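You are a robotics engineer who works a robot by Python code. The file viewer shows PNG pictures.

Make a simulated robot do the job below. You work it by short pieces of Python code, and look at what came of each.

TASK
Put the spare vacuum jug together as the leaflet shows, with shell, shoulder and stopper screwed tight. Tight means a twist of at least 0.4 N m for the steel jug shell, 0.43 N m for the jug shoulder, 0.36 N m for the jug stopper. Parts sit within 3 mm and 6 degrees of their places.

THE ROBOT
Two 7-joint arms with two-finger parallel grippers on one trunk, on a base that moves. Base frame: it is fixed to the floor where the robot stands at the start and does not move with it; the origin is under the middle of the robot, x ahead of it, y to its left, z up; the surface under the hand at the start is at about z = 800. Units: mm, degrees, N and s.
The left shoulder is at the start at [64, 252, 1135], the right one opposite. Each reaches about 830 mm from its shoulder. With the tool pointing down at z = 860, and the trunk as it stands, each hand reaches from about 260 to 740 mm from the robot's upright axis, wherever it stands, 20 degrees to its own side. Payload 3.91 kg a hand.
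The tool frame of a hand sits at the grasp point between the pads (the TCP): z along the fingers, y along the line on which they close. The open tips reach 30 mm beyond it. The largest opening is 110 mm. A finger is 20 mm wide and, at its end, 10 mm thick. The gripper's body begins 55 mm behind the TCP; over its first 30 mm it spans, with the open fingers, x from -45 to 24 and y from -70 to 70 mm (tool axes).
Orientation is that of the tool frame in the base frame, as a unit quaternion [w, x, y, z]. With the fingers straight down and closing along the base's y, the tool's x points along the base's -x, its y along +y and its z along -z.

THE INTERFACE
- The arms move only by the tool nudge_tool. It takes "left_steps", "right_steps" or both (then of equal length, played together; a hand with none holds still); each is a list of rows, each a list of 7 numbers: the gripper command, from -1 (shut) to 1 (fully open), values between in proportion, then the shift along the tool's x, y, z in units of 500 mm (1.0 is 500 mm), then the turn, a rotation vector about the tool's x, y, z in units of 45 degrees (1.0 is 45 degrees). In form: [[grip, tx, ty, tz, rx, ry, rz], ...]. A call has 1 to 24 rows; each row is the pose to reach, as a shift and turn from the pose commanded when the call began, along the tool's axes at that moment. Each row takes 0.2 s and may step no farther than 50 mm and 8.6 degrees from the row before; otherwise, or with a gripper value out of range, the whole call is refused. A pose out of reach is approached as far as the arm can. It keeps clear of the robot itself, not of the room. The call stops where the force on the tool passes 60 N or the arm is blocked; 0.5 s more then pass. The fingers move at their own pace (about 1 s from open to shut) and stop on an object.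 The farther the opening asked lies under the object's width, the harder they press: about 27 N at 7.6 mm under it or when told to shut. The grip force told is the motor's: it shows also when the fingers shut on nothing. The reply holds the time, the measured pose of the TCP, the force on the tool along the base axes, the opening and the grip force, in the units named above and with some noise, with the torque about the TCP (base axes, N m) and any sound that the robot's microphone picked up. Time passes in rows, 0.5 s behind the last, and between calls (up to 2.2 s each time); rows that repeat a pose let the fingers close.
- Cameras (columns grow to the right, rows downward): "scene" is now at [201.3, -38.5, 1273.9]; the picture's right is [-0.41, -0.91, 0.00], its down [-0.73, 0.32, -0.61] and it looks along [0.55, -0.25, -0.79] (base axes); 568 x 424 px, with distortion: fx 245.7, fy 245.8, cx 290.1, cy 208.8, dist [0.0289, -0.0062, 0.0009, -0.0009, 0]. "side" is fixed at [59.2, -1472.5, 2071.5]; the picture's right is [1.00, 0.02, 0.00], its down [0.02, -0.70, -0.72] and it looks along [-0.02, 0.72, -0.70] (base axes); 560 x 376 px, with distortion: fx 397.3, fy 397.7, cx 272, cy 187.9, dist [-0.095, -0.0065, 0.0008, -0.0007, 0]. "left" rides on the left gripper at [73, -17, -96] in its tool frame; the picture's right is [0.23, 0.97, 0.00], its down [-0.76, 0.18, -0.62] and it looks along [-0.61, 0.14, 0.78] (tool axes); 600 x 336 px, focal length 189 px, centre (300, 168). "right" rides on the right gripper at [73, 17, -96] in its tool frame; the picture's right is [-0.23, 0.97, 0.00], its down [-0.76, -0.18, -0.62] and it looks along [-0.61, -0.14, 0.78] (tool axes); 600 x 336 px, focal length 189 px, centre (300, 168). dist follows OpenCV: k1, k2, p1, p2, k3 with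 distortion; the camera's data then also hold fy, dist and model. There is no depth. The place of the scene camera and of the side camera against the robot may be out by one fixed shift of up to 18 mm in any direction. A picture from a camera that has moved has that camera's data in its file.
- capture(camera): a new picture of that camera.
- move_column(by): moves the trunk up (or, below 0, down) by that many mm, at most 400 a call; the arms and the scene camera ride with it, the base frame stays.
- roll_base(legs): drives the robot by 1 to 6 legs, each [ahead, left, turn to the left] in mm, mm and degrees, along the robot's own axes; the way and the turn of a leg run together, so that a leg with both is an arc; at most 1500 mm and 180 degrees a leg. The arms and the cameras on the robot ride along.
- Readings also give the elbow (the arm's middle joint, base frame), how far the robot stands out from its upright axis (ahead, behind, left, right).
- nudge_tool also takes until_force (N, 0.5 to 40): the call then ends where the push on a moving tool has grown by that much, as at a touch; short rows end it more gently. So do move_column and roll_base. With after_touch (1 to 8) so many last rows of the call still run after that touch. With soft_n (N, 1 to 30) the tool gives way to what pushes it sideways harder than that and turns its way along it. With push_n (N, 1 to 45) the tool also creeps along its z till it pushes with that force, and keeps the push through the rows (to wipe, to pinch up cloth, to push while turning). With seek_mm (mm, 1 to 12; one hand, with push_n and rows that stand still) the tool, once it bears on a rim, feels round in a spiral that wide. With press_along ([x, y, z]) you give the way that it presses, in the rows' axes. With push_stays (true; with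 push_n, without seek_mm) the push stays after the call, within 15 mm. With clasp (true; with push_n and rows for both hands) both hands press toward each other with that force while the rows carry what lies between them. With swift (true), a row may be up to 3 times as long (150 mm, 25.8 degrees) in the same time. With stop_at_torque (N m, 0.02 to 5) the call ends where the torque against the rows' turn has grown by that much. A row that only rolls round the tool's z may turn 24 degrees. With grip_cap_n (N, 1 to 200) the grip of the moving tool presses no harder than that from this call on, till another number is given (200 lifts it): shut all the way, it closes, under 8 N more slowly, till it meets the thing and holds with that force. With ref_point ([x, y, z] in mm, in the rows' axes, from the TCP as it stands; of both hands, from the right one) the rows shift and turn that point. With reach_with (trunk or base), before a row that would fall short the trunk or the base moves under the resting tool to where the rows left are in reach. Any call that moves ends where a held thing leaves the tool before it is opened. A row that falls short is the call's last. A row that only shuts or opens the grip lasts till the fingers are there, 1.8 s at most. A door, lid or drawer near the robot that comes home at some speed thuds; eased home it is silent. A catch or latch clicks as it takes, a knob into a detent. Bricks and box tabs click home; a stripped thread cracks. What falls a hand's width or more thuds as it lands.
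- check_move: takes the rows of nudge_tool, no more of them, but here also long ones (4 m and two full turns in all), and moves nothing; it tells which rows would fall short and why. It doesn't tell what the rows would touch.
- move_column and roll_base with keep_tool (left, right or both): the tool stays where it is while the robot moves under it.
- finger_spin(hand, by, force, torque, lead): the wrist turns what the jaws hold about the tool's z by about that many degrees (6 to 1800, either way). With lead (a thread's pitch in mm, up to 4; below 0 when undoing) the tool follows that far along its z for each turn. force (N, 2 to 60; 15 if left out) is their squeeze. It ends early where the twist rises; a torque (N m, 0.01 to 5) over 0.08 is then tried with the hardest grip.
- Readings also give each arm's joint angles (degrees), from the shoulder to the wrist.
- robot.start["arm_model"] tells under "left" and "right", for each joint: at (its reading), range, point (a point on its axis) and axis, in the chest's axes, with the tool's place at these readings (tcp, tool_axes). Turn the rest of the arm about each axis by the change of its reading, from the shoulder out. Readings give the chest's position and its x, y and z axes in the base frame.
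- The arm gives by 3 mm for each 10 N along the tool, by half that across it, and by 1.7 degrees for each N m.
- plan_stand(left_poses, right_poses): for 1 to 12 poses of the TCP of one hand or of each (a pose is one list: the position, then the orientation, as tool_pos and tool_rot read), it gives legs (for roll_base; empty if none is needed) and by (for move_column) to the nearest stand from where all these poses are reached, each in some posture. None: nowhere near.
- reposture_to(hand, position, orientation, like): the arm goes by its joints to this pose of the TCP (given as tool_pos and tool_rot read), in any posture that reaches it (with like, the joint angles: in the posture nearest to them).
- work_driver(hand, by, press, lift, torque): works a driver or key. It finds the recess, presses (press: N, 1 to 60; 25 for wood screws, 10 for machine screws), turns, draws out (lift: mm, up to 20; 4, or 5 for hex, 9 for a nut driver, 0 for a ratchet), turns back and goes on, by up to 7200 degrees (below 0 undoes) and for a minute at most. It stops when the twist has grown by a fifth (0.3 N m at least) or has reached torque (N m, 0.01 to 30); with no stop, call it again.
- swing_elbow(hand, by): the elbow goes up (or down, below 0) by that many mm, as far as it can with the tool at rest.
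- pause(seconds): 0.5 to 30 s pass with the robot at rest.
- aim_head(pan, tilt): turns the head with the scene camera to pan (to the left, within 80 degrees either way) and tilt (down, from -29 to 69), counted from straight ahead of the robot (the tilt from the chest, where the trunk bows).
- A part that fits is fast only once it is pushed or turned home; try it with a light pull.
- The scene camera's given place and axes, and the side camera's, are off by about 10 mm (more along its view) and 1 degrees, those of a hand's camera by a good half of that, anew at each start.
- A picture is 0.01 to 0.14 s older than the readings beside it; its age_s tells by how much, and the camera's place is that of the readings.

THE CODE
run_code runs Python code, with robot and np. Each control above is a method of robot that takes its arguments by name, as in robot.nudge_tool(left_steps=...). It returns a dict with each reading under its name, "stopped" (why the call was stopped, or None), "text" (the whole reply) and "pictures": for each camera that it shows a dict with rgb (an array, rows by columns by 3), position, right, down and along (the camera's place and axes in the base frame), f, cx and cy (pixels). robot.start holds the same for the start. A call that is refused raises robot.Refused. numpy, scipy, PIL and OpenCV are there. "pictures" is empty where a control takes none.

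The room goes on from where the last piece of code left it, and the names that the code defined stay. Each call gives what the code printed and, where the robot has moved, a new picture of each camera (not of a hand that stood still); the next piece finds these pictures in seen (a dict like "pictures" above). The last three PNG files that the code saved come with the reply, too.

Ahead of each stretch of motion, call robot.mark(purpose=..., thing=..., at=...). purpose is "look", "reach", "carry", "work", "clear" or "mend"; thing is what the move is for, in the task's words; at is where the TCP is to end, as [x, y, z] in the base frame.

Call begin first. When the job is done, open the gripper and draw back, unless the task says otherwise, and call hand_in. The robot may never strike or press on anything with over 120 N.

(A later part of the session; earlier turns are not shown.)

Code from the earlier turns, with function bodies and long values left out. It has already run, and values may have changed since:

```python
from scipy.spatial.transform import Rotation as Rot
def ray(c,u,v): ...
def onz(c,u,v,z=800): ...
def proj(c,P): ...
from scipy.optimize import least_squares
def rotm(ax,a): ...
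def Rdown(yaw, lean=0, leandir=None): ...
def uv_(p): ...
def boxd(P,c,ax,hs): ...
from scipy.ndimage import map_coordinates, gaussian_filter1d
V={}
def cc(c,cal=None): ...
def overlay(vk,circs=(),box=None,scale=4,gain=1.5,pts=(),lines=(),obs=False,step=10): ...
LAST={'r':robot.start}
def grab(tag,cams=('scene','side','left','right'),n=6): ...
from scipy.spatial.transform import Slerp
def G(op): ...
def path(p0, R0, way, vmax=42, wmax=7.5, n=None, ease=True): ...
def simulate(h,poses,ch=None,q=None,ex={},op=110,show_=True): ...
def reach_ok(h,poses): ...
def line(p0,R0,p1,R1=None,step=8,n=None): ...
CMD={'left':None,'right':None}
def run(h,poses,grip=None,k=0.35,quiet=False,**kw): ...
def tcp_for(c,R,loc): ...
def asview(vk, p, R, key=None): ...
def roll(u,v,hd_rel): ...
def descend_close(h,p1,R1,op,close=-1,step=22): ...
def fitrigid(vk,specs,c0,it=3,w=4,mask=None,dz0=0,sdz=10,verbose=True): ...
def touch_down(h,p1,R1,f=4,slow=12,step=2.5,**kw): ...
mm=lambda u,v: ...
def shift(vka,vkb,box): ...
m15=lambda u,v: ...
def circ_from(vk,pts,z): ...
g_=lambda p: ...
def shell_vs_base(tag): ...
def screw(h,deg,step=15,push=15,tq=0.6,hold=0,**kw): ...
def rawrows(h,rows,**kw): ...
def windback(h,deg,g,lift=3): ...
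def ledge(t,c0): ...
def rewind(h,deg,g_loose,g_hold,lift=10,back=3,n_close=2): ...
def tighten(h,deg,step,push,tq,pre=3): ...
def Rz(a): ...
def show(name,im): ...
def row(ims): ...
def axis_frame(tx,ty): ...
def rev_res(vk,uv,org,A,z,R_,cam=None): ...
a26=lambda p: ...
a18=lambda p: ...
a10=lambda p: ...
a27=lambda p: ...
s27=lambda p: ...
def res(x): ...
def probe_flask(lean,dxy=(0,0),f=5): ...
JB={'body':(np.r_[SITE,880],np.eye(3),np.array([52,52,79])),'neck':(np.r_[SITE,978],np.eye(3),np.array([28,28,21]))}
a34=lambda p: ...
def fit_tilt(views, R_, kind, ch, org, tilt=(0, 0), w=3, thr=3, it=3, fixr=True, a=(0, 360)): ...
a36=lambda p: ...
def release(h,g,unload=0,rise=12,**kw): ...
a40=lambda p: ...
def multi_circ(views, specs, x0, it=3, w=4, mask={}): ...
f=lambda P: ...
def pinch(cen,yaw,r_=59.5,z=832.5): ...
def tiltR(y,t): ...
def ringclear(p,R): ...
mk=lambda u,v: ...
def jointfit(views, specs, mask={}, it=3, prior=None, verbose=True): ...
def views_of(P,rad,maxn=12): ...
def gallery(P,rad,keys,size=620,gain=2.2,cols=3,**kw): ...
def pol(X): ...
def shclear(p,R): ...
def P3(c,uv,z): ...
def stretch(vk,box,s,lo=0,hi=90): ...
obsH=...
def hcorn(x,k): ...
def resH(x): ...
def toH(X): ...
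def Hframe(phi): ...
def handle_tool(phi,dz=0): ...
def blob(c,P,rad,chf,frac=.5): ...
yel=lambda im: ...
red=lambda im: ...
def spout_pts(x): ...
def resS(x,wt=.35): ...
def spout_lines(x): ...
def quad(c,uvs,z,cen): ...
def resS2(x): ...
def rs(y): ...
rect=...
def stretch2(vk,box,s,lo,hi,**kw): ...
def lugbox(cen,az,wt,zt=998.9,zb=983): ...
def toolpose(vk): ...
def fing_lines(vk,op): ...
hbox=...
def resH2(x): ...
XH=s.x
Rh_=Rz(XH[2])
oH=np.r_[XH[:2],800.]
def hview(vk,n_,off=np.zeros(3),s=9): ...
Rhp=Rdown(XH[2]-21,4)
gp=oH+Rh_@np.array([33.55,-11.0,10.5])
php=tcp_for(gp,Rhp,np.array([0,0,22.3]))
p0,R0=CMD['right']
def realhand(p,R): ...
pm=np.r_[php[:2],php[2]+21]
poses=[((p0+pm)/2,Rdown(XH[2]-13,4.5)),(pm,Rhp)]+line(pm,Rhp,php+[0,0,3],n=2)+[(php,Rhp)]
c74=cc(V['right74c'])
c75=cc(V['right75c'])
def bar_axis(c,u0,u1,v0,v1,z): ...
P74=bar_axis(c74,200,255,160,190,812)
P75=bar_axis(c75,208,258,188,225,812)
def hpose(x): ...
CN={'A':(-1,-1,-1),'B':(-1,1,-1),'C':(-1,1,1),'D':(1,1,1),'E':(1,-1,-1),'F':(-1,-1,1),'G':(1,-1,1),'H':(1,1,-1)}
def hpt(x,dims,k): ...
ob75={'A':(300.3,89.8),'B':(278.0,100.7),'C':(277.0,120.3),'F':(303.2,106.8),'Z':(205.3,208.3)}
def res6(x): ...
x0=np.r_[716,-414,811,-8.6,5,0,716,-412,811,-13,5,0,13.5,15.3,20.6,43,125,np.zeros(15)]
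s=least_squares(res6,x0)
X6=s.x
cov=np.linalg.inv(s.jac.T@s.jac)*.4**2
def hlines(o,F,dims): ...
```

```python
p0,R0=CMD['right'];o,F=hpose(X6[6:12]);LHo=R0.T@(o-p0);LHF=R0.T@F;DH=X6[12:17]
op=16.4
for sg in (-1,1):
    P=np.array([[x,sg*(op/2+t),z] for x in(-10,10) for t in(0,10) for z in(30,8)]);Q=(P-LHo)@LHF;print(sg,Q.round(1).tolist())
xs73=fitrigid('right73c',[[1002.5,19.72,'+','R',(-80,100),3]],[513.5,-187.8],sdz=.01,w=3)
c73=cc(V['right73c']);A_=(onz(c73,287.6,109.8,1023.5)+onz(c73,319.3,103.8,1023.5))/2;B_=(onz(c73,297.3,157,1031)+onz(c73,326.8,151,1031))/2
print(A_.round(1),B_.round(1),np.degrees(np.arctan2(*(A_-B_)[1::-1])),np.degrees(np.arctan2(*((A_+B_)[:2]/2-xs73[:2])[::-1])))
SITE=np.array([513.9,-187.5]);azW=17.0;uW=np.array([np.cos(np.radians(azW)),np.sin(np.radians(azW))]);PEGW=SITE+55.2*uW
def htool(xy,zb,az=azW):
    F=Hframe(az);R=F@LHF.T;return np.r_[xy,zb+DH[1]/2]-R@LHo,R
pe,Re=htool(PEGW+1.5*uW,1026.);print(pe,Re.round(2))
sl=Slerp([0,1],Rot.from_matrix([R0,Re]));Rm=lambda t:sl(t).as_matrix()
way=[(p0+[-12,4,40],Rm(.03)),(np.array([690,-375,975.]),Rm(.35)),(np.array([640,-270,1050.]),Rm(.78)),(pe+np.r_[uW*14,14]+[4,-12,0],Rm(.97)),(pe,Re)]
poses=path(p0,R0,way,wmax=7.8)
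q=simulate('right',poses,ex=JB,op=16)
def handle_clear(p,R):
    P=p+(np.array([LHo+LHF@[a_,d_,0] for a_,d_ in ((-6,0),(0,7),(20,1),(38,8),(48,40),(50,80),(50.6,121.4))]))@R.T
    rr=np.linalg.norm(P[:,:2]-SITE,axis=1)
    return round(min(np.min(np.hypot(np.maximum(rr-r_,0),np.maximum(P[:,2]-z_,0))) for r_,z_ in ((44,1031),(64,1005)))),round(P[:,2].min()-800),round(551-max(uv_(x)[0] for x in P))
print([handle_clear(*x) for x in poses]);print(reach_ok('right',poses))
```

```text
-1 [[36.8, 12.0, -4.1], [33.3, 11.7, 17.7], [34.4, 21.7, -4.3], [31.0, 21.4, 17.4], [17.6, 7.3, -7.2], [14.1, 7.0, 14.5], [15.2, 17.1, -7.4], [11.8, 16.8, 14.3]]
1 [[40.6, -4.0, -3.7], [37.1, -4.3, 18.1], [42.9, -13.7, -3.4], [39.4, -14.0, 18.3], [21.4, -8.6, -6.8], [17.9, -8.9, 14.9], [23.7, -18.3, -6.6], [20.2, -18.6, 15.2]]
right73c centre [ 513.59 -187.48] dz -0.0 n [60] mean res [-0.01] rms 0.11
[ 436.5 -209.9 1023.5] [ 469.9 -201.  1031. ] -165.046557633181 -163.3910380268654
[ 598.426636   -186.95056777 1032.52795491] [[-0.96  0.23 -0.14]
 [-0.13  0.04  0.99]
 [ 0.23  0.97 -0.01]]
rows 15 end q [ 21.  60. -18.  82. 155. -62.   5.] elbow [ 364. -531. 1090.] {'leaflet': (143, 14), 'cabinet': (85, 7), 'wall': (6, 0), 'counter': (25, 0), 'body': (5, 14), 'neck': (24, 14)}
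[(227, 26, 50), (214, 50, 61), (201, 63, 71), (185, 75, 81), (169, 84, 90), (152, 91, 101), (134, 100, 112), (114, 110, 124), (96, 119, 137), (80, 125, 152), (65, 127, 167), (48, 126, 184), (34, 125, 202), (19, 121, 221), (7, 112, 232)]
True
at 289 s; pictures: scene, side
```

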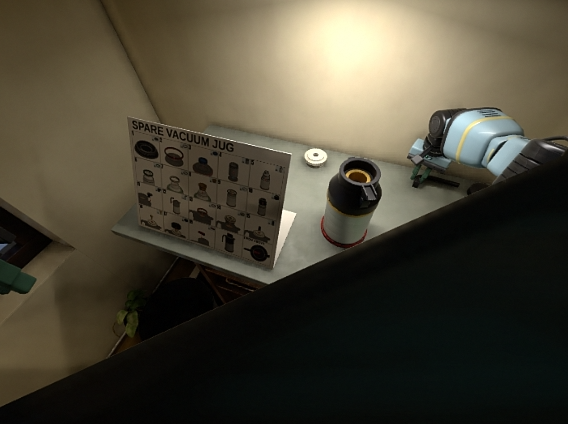

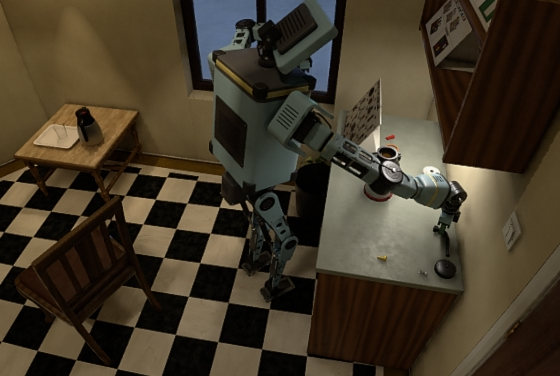

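```python
def handcloud(p,R):
    g=[(x,y,z) for x in np.linspace(-45,24,5) for y in np.linspace(-70,70,8) for z in(-55,-85,-120)]+[(x,y,z) for x in(40,60,80,100) for y in(-15,5,25,45) for z in(-75,-100,-125)]
    return p+np.array(g,float)@R.T
def jugclear(P):
    rr=np.linalg.norm(P[:,:2]-SITE,axis=1);sp=boxd if 0 else None
    d1=min(np.min(np.hypot(np.maximum(rr-r_,0),np.maximum(P[:,2]-z_,0))) for r_,z_ in ((44,1031),(64,1005)))
    return round(d1),round(min(boxd(x,np.r_[SITE-62*uW,1018],Rz(azW).T,np.array([20,11,14])) for x in P))
print([jugclear(handcloud(*x)) for x in poses[-6:]],jugclear(handcloud(*htool(PEGW,1005))))
robot.mark(purpose='carry',thing='handle onto the wide peg of the shoulder',at=[float(x) for x in htool(PEGW,1005.3)[0]])
run('right',poses)
grab('76',('right','scene'));asview('right76',*CMD['right'],key='right76c')
pc,Rc=CMD['right']
def pegbox(cen,az,wt,z0,z1):
    a_=rect(cen,az,7,wt,z1);b_=rect(cen,az,7,wt,z0);return [a_,b_]+[np.array([a_[i],b_[i]]) for i in range(4)]
show('a.png',overlay('right76c',[(*SITE,1029,42)],box=(180,0,380,170),scale=8,gain=2.2,lines=hlines(pc+Rc@LHo,Rc@LHF,DH)+pegbox(PEGW,azW,15,1005,1016)))
```

```text
[(142, 176), (118, 159), (85, 133), (49, 103), (26, 82), (16, 73)] (16, 72)
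t 293.0 right tcp [ 599.6 -186.5 1032.3] err [ 1.2  0.5 -0.2] [-0.1  0.   0.1] rd-cam [ 0.3 -0.6  0.5]
  F [1.0, 0.2, 0.1] T [0.01, -0.02, 0.0] open 16.3 grip 27.2 q [19, 53, -8, 81, 143, -66, 13] elbow [352, -514, 1058]
  | right joints allow a turn about the tool's z of: [170.0, -200.0]
at 293 s; pictures: scene, right, side, a.png
```

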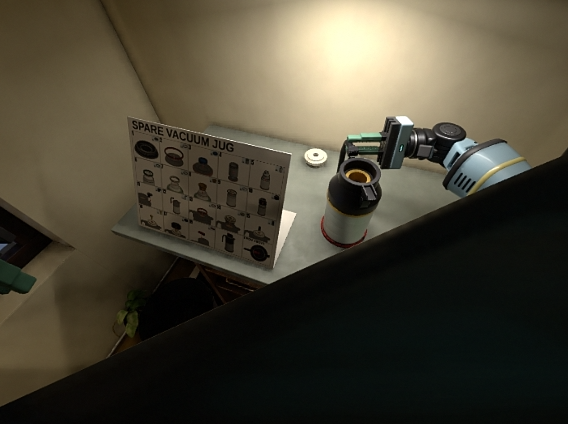

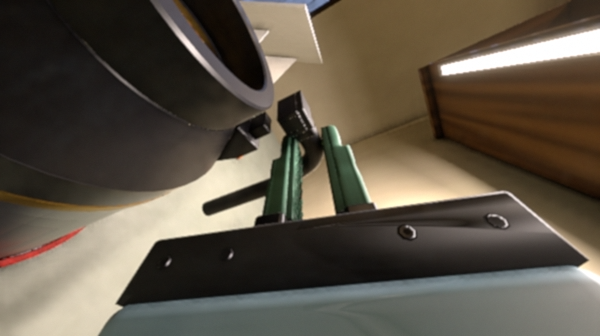

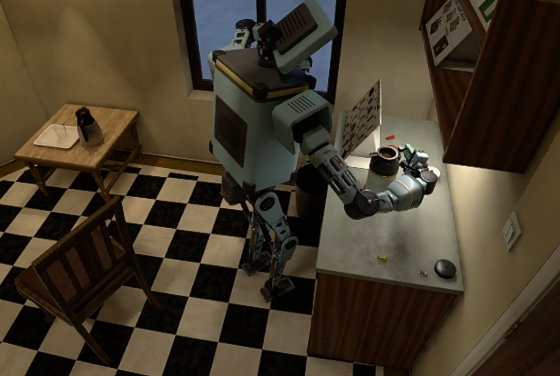

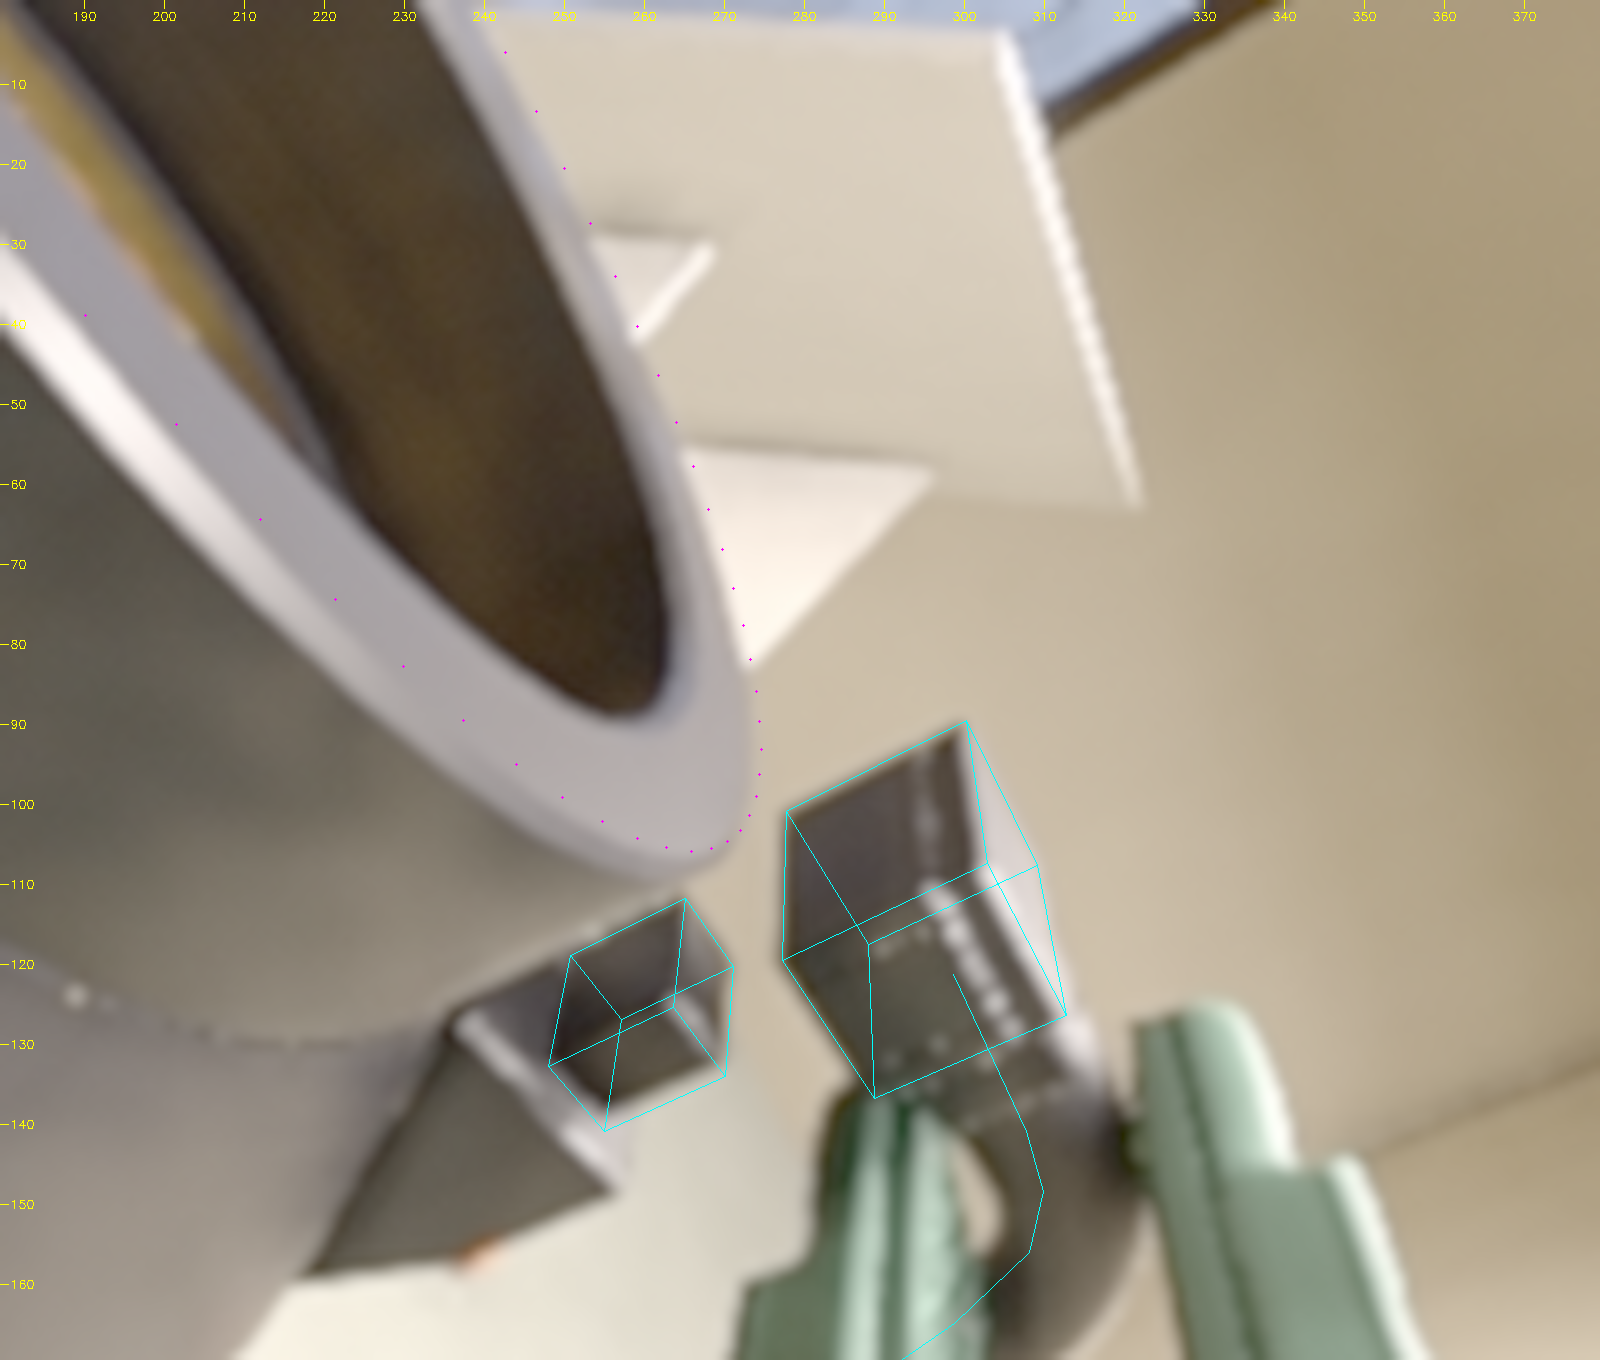

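```python
c76=cc(V['right76c']);print(c76['position'].round(1))
show('a.png',row([stretch('right76c',(225,100,285,160),15,0,150),overlay('right76c',box=(130,0,285,135),scale=6,gain=1.6)]))
# inner edge of the rim: clean dark/bright edge all round the visible part
def edge_pts(vk,pts,sign,w=2.5):
    img=V[vk]['rgb'].astype(float).mean(-1);pts=np.array(pts,float);out=[]
    from scipy.interpolate import splprep,splev
    tck,_=splprep(pts.T,s=0,k=min(3,len(pts)-1));tt=np.linspace(0,1,40);P=np.array(splev(tt,tck)).T;T=np.array(splev(tt,tck,der=1)).T;T/=np.linalg.norm(T,axis=1)[:,None];s_=np.arange(-w-1.5,w+1.51,.1)
    for p,t in zip(P,T):
        n=np.array([t[1],-t[0]]);pr=np.mean([map_coordinates(img,[p[1]+s_*n[1]+k*t[1],p[0]+s_*n[0]+k*t[0]],order=1) for k in(-.7,0,.7)],0);g=np.abs(gaussian_filter1d(pr,5,order=1));i=np.argmax(np.where(np.abs(s_)<=w,g,-1))
        if abs(s_[i])<w-.15 and p[1]>3: out.append(p+s_[i]*n)
    return np.array(out)
E_in=edge_pts('right76c',[(186,4),(203,30),(222,61),(240,80),(253,88.5),(261,87),(263,77),(258,52),(246,22),(235,3)],1)
E_out=np.array([(270,106),(273.5,99),(272.5,84),(265,56),(254,29),(241,3)])
for z in (1025,1026,1027,1028,1029): print(z,circ_from('right76c',E_in,z),circ_from('right76c',np.r_[E_out,[(180,37),(200,61),(222,85),(240,100),(258,109)]],z))
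for z in (1025,1027,1029):
    multi_circ(['right66c'],[('+','g',3,(-70,75),float(z),2)],[511,-190.8,34]);multi_circ(['right64c'],[('+','g',3,(80,215),float(z),2)],[509.8,-191.9,34])
```

```text
[ 544.9 -284.5 1056.8]
1025 [ 517.68 -176.33   31.7     1.74] [ 506.99 -177.27   51.02    0.72]
1026 [ 518.53 -179.74   30.71    1.69] [ 508.19 -180.65   49.41    0.7 ]
1027 [ 519.39 -183.14   29.71    1.63] [ 509.38 -184.02   47.81    0.68]
1028 [ 520.24 -186.54   28.71    1.58] [ 510.57 -187.39   46.21    0.65]
1029 [ 521.1  -189.94   27.71    1.52] [ 511.76 -190.76   44.6     0.63]
[ 511.75 -189.98   33.85] [60] [-0.12] 0.53
[ 509.97 -191.6    34.35] [60] [0.01] 0.24
[ 510.3  -190.11   33.13] [60] [-0.13] 0.53
[ 511.   -192.4    33.73] [60] [0.01] 0.24
[ 508.82 -190.23   32.44] [60] [-0.12] 0.53
[ 512.03 -193.19   33.1 ] [60] [0.01] 0.25
at 293 s; pictures: a.png
```

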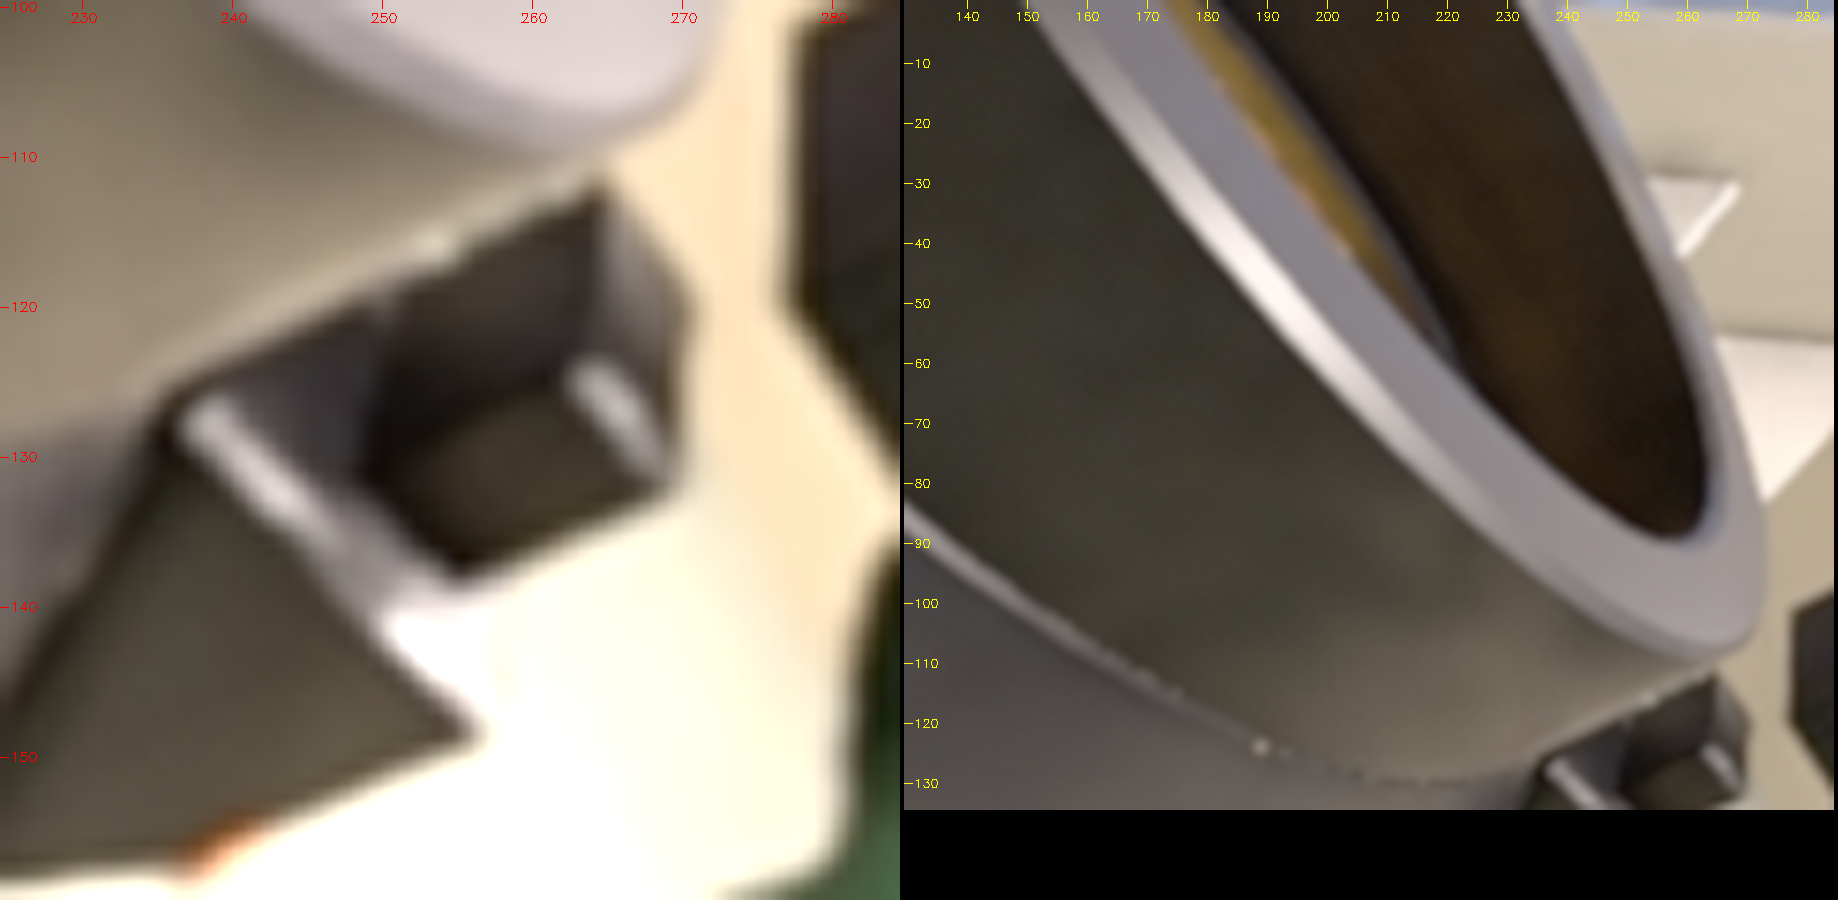

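```python
obP=[((1,-1,1),(270.4,132.8)),((1,1,1),(271.1,120.0)),((-1,1,1),(264.8,111.2)),((-1,-1,1),(263.3,124.3)),((1,-1,0),(254.9,138.7)),((-1,-1,0),(248.3,131.8))]
def resP(x):
    cx,cy,az,Rp,zt,zl,ra,rt,Rn_,lo,li=x;R=Rz(az);out=[]
    for (sa,st,top),uv in obP: out+=list((proj(c76,(np.array([cx,cy,zt if top else zl])+R@[Rp+sa*ra/2,st*rt/2,0])[None])[0]-uv)/.45)
    out+=list((proj(c76,(np.array([cx,cy,zl-.4])+R@[Rp+lo,-11.5,0])[None])[0]-(256.8,148.8))/.6)
    out+=list((proj(c76,(np.array([cx,cy,zl-.4])+R@[Rp-li,-11.5,0])[None])[0]-(235.3,126.8))/.8)
    for uv in ((260,111.7),(250,117),(240,122.3)):
        d=ray(c76,*uv)[:2];d=d/np.linalg.norm(d);w_=np.array([cx,cy])-c76['position'][:2];out.append((abs(d[0]*w_[1]-d[1]*w_[0])-Rn_)/.5)
    return np.r_[out,(cx-513.7)/1.,(cy+187.5)/1.,(az-16.7)/.7,(Rp-55.2)/.6,(zt-1016)/1,(zl-1005.2)/.8,(ra-7)/.2,(rt-15)/.3,(Rn_-42.5)/.5,(lo-7.9)/.4,(li-10.8)/.5]
s=least_squares(resP,[513.7,-187.5,16.7,55.2,1016,1005,7,15,42.5,7.9,10.8]);xp=s.x;print(xp.round(2),s.fun.round(1))
PEGW=xp[:2]+xp[3]*np.array([np.cos(np.radians(xp[2])),np.sin(np.radians(xp[2]))]);blk=pc+Rc@LHo;print('peg',PEGW.round(2),'block',blk.round(2),'radial,tang',((blk[:2]-PEGW)@Rz(xp[2])[:2,:2]).round(2))
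g=fitrigid('scene76',[[1002.5,19.72,'+','R',(-100,100),3]],[512,-186],sdz=.01,w=4)
cs=cc(V['scene76']);print(cs['position'].round(1));offs=np.r_[g[:2]-xp[:2],0]
show('a.png',stretch2('scene76',(335,130,395,195),17,0,200,lines=[l_+offs for l_ in hlines(pc+Rc@LHo,Rc@LHF,DH)],circs=[(*g[:2],1027,42),(*g[:2],1002.5,19.72)]))
```

```text
[ 513.73 -187.15   16.86   54.74 1016.15 1005.11    6.94   14.63   42.88
    7.58   11.38] [-1.1  0.1 -0.4 -1.1  0.5 -0.3  0.3 -0.2 -0.4  2.5 -1.1 -0.3  1.1  0.2
  2.6 -0.9  0.   0.3  0.5  0.   0.4  0.2 -0.8  0.1 -0.1 -0.3 -1.2  0.8
 -0.8  1.2]
peg [ 566.11 -171.27] block [ 568.54 -170.76 1033.75] radial,tang [ 2.47 -0.22]
scene76 centre [ 513.26 -186.48] dz 0.0 n [60] mean res [0.04] rms 0.12
[ 105.1 -101.7 1400.7]
at 293 s; pictures: a.png
```

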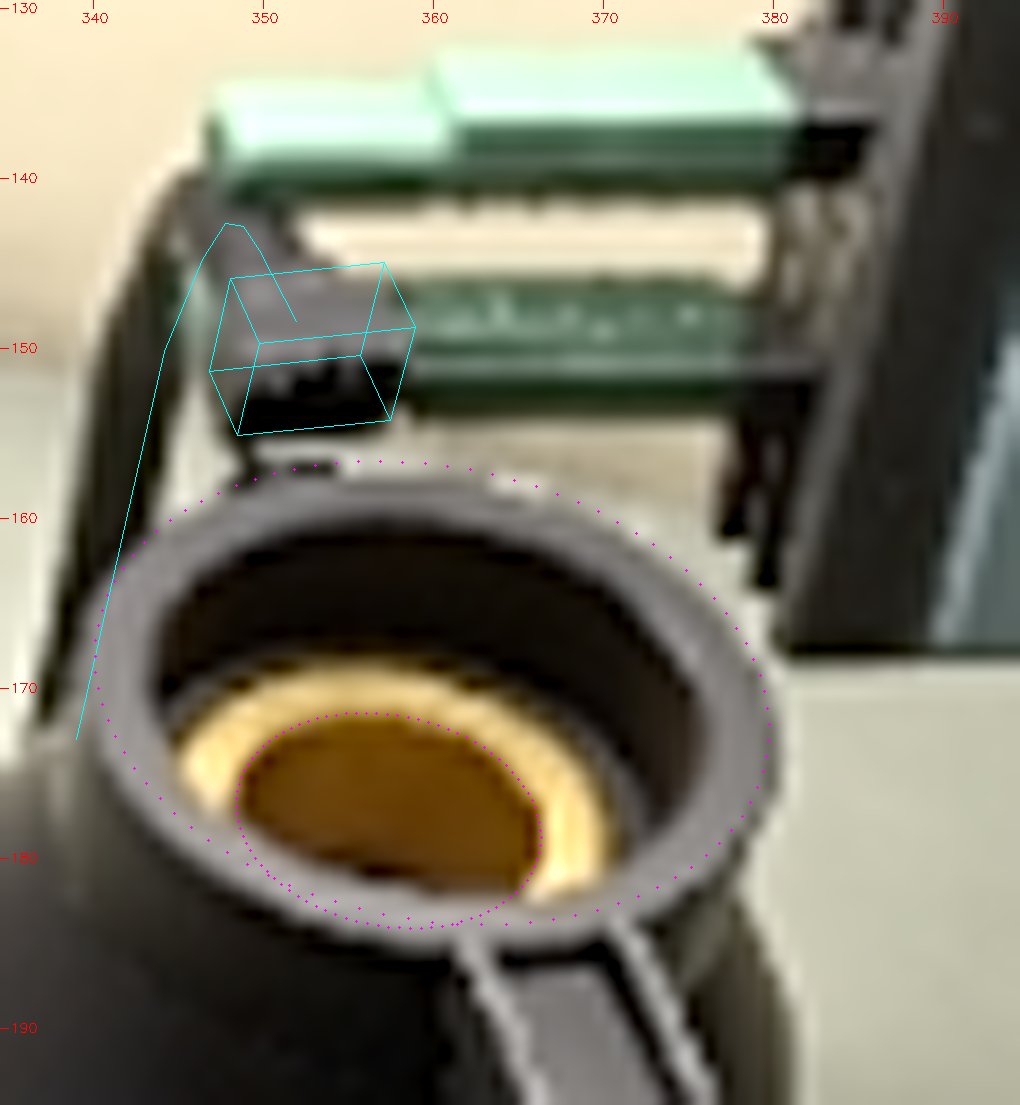

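```python
azW=xp[2];SITE=xp[:2].copy();tW=Rz(azW)[:2,1];uW=Rz(azW)[:2,0]
tgt=PEGW-0.3*tW
pa,Ra=htool(tgt,1022.5,azW-0.5);pb_,_=htool(tgt,1018.5,azW-0.5);pz,_=htool(tgt,999.5,azW-0.5)
poses=[(pa,Ra),(pb_,Ra)]+line(pb_,Ra,pz,step=1.9)
r=run('right',poses,until_force=7)
grab('77',('right','scene'));asview('right77',*CMD['right'],key='right77c')
pc,Rc=CMD['right'];blk=pc+Rc@LHo;print('block bottom',(blk-[0,0,DH[1]/2]).round(1))
show('a.png',row([overlay('right77c',box=(225,60,345,175),scale=8,gain=2.2,lines=hlines(pc+Rc@LHo,Rc@LHF,DH)+pegbox(PEGW,azW,15,1005.1,1016.1)),overlay('right77c',box=(225,60,345,175),scale=8,gain=2.2)]))
```

```text
t 295.9 right tcp [ 597.2 -187.4 1010.6] err [0.9 0.5 4.6] [0.3 0.2 0.4] rd-cam [-1.3  0.5  1.9]
  F [-3.5, -0.2, -0.3] T [0.02, -0.05, 0.01] open 16.3 grip 26.8 q [18, 51, -8, 79, 142, -67, 10] elbow [342, -510, 1052]
  | right joints allow a turn about the tool's z of: [170.0, -200.0]
  | heard: snap
  | stopped in row 12 (right hand): the force on the tool changed by as much as was asked; the commanded pose now lies on the row's line, as far along as the tool got
block bottom [ 566.2 -171.6 1004.1]
at 296 s; pictures: scene, right, side, a.png
```

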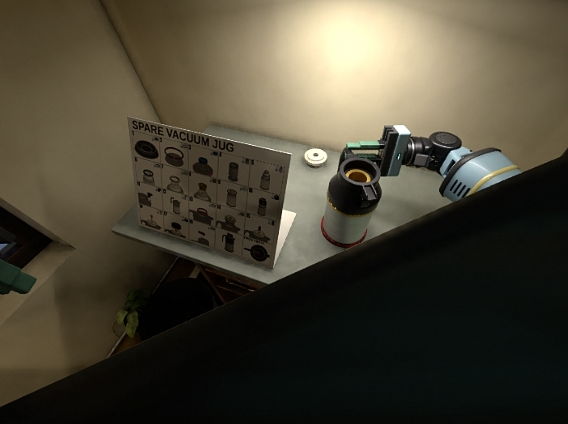

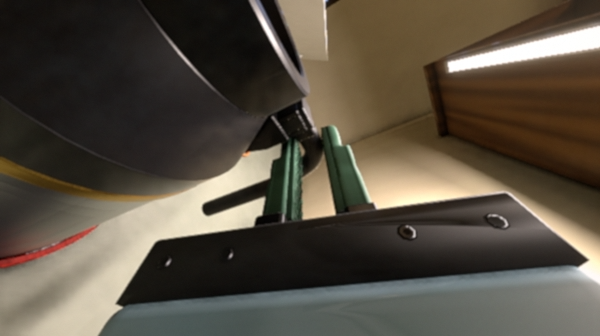

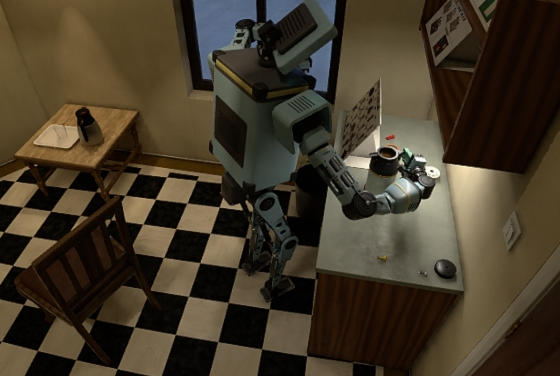

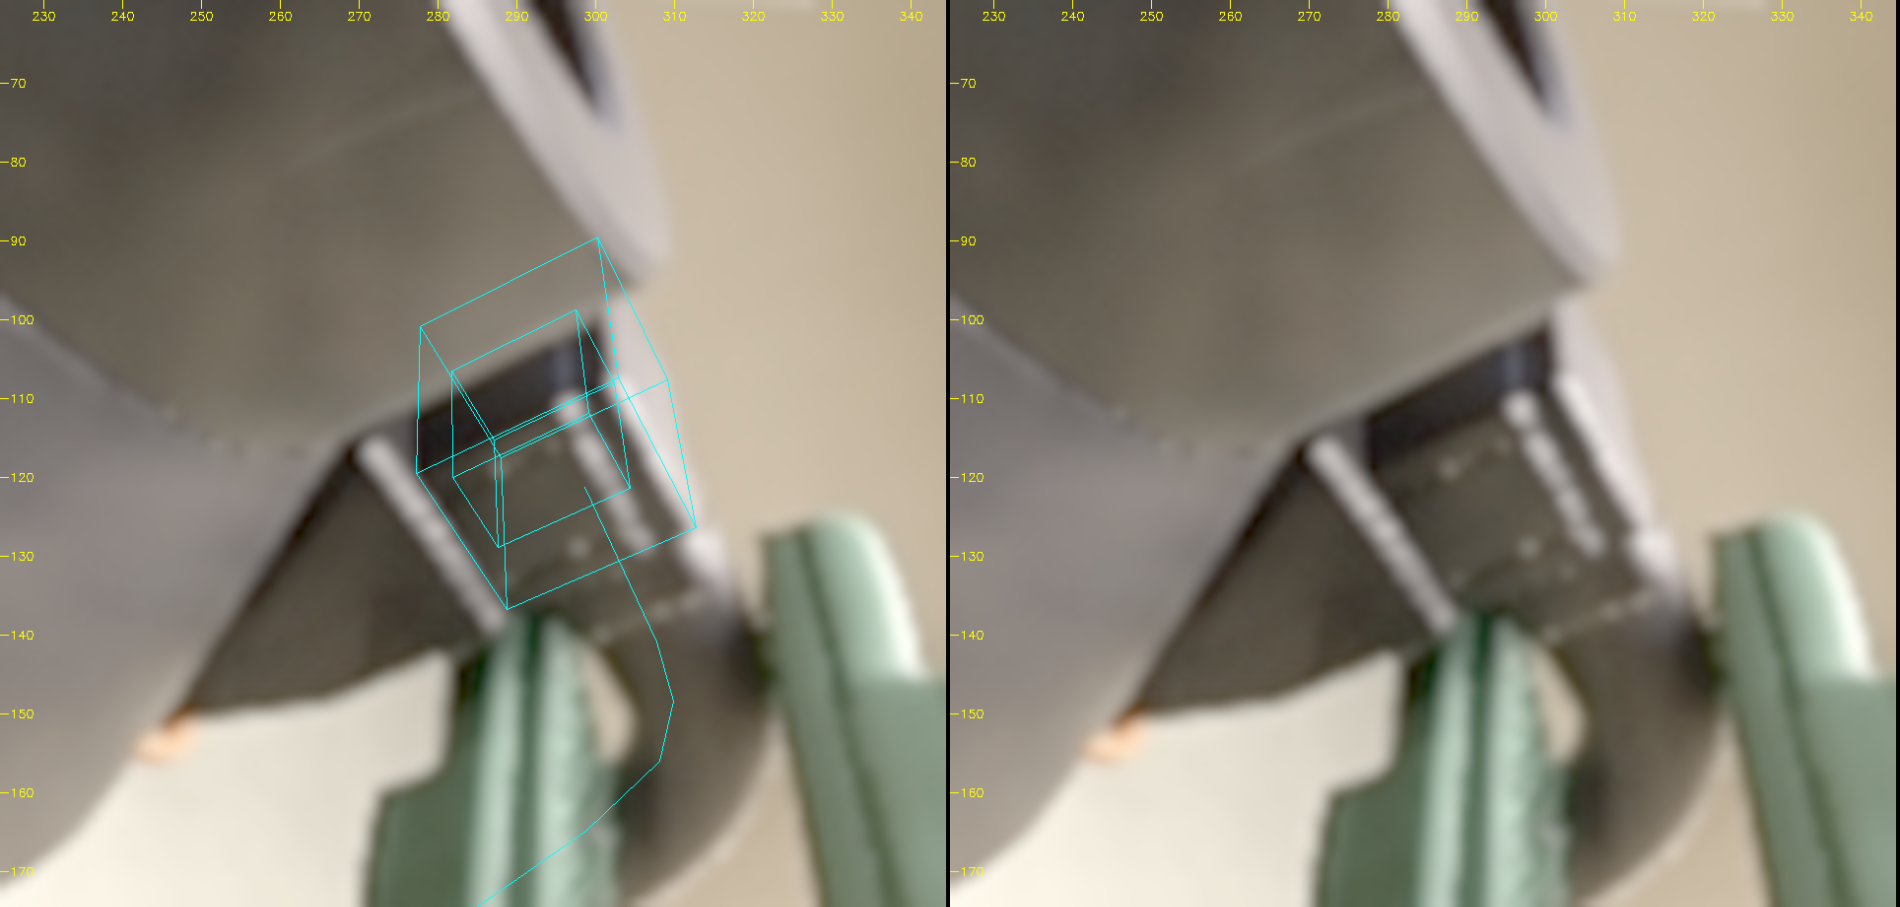

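```python
robot.mark(purpose='work',thing='handle tried with a light pull',at=[float(x) for x in pc])
r=run('right',line(pc,Rc,pc+[0,0,3.2],n=4)+[(pc+[0,0,3.2],Rc)],until_force=2.0)
grab('78',('right',));asview('right78',*CMD['right'],key='right78c')
print(CMD['right'][0]-pc)
show('a.png',row([overlay('right77c',box=(235,80,335,165),scale=9,gain=2.2),overlay('right78c',box=(235,80,335,165),scale=9,gain=2.2)]))
print(CMD['left'],LAST['r']['left_joint angles'])
```

```text
t 297.1 right tcp [ 595.8 -188.4 1012.4] err [-0.5 -0.5 -1.4] [-0.1 -0.1 -0. ] rd-cam [-0.4  1.4  0.6]
  F [-1.6, -0.5, -2.0] T [-0.01, -0.06, 0.04] open 16.3 grip 27.7 q [17, 51, -7, 80, 142, -66, 10] elbow [345, -512, 1051]
  | right joints allow a turn about the tool's z of: [170.0, -200.0]
  | stopped in row 4 (right hand): the force on the tool changed by as much as was asked; the commanded pose now lies on the row's line, as far along as the tool got
[0.  0.  1.8]
(array([ 167.1156108 ,  269.07773868, 1114.56710038]), array([[-9.84955487e-01, -1.72799090e-01, -1.77865000e-03],
       [-1.72800428e-01,  9.84956658e-01,  6.27132566e-04],
       [ 1.64352522e-03,  9.25049143e-04, -9.99998222e-01]])) [105.3, 55.8, -88.3, 124.2, 97.2, -93.9, 44.6]
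at 297 s; pictures: scene, side, a.png
```

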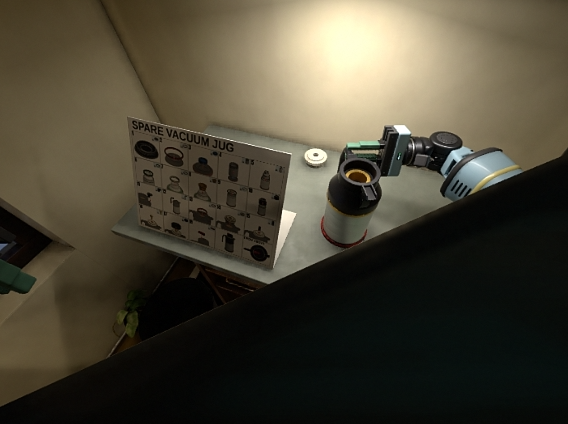

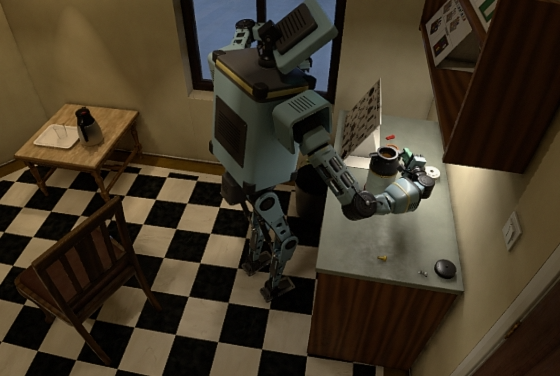

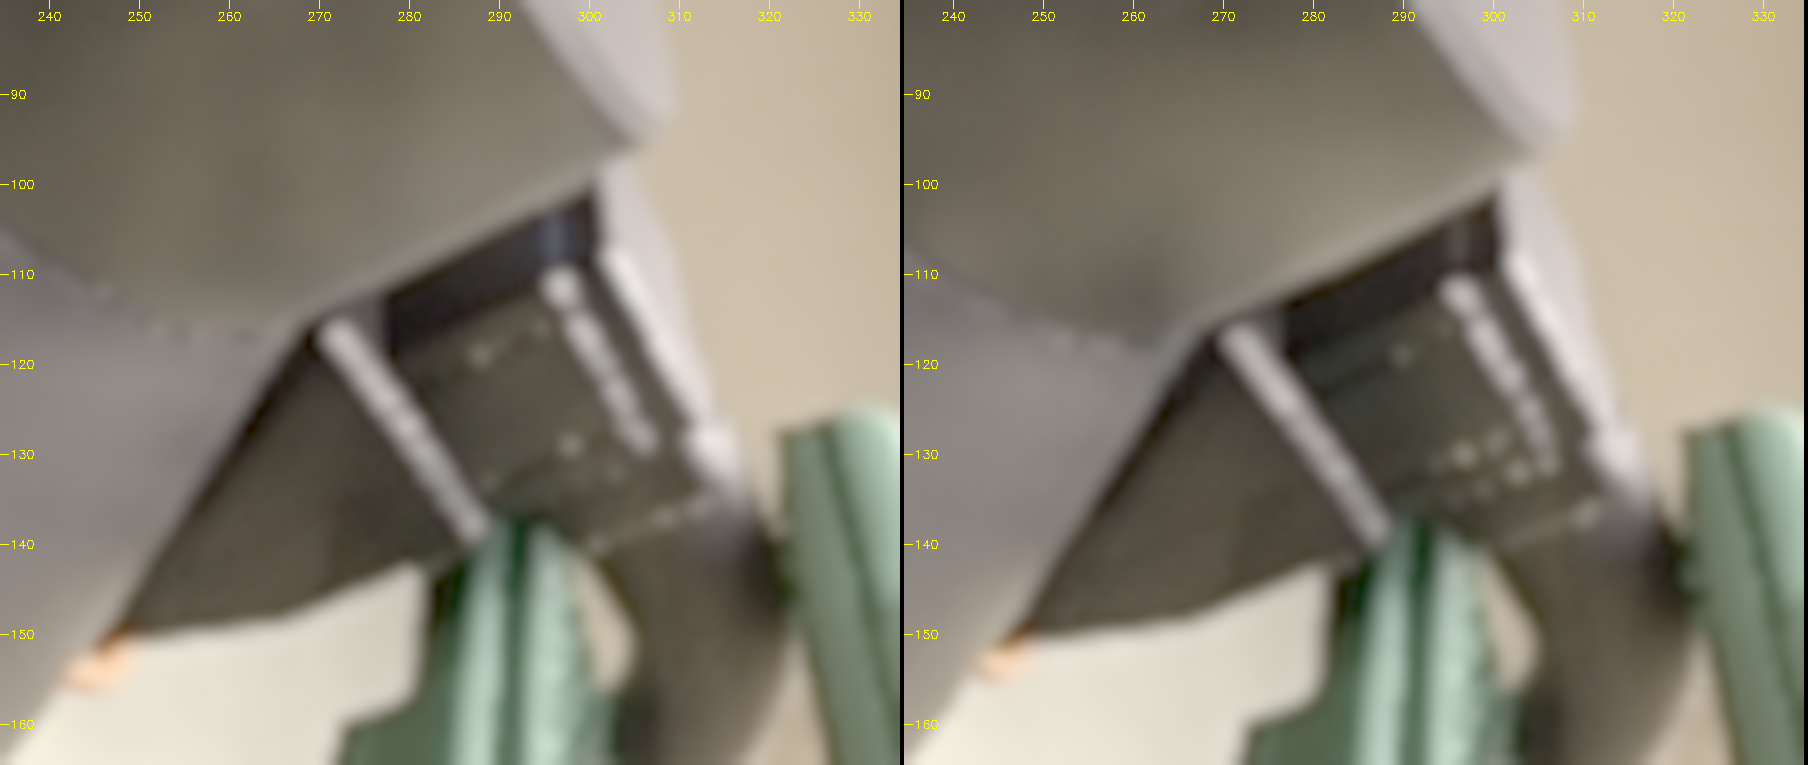

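```python
for P in ([622,-622,807],[467,-558,807],[780,-80,820],[636,118,803],[648,208,805]): print(P,[x[:2] for x in views_of(P,16,7)])
show('a.png',gallery([620,-622,807],26,['right75c','right11c','right59c','right48c','right12c','right70c'],gain=1.6))
show('b.png',gallery([467,-558,807],26,['right11c','right59c','right48c','right66c','right70c','right53c'],gain=1.6))
show('c.png',row([overlay('right39c',box=(440,85,590,190),scale=8,gain=1.0),overlay('right26c',box=(250,60,470,200),scale=3,gain=1.2)]))
```

```text
[622, -622, 807] [(226, 'right11c'), (274, 'right75c'), (454, 'right20c'), (458, 'right22c'), (461, 'right18c'), (461, 'right19c'), (524, 'right53c')]
[467, -558, 807] [(439, 'right53c'), (439, 'right55c'), (441, 'right54c'), (442, 'right52c'), (444, 'right20c'), (446, 'right22c'), (447, 'right56c')]
[780, -80, 820] [(246, 'right39c'), (358, 'right26c'), (405, 'right65c'), (407, 'right25'), (457, 'right17'), (458, 'right54c'), (459, 'right53c')]
[636, 118, 803] [(175, 'left5'), (371, 'right26c'), (392, 'left2'), (452, 'left0'), (475, 'right77c'), (475, 'right78c'), (481, 'right36c')]
[648, 208, 805] [(407, 'left2'), (431, 'right26c'), (491, 'left0'), (539, 'left3'), (551, 'right49c'), (552, 'right48c'), (554, 'right34c')]
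at 297 s; pictures: a.png, b.png, c.png
```

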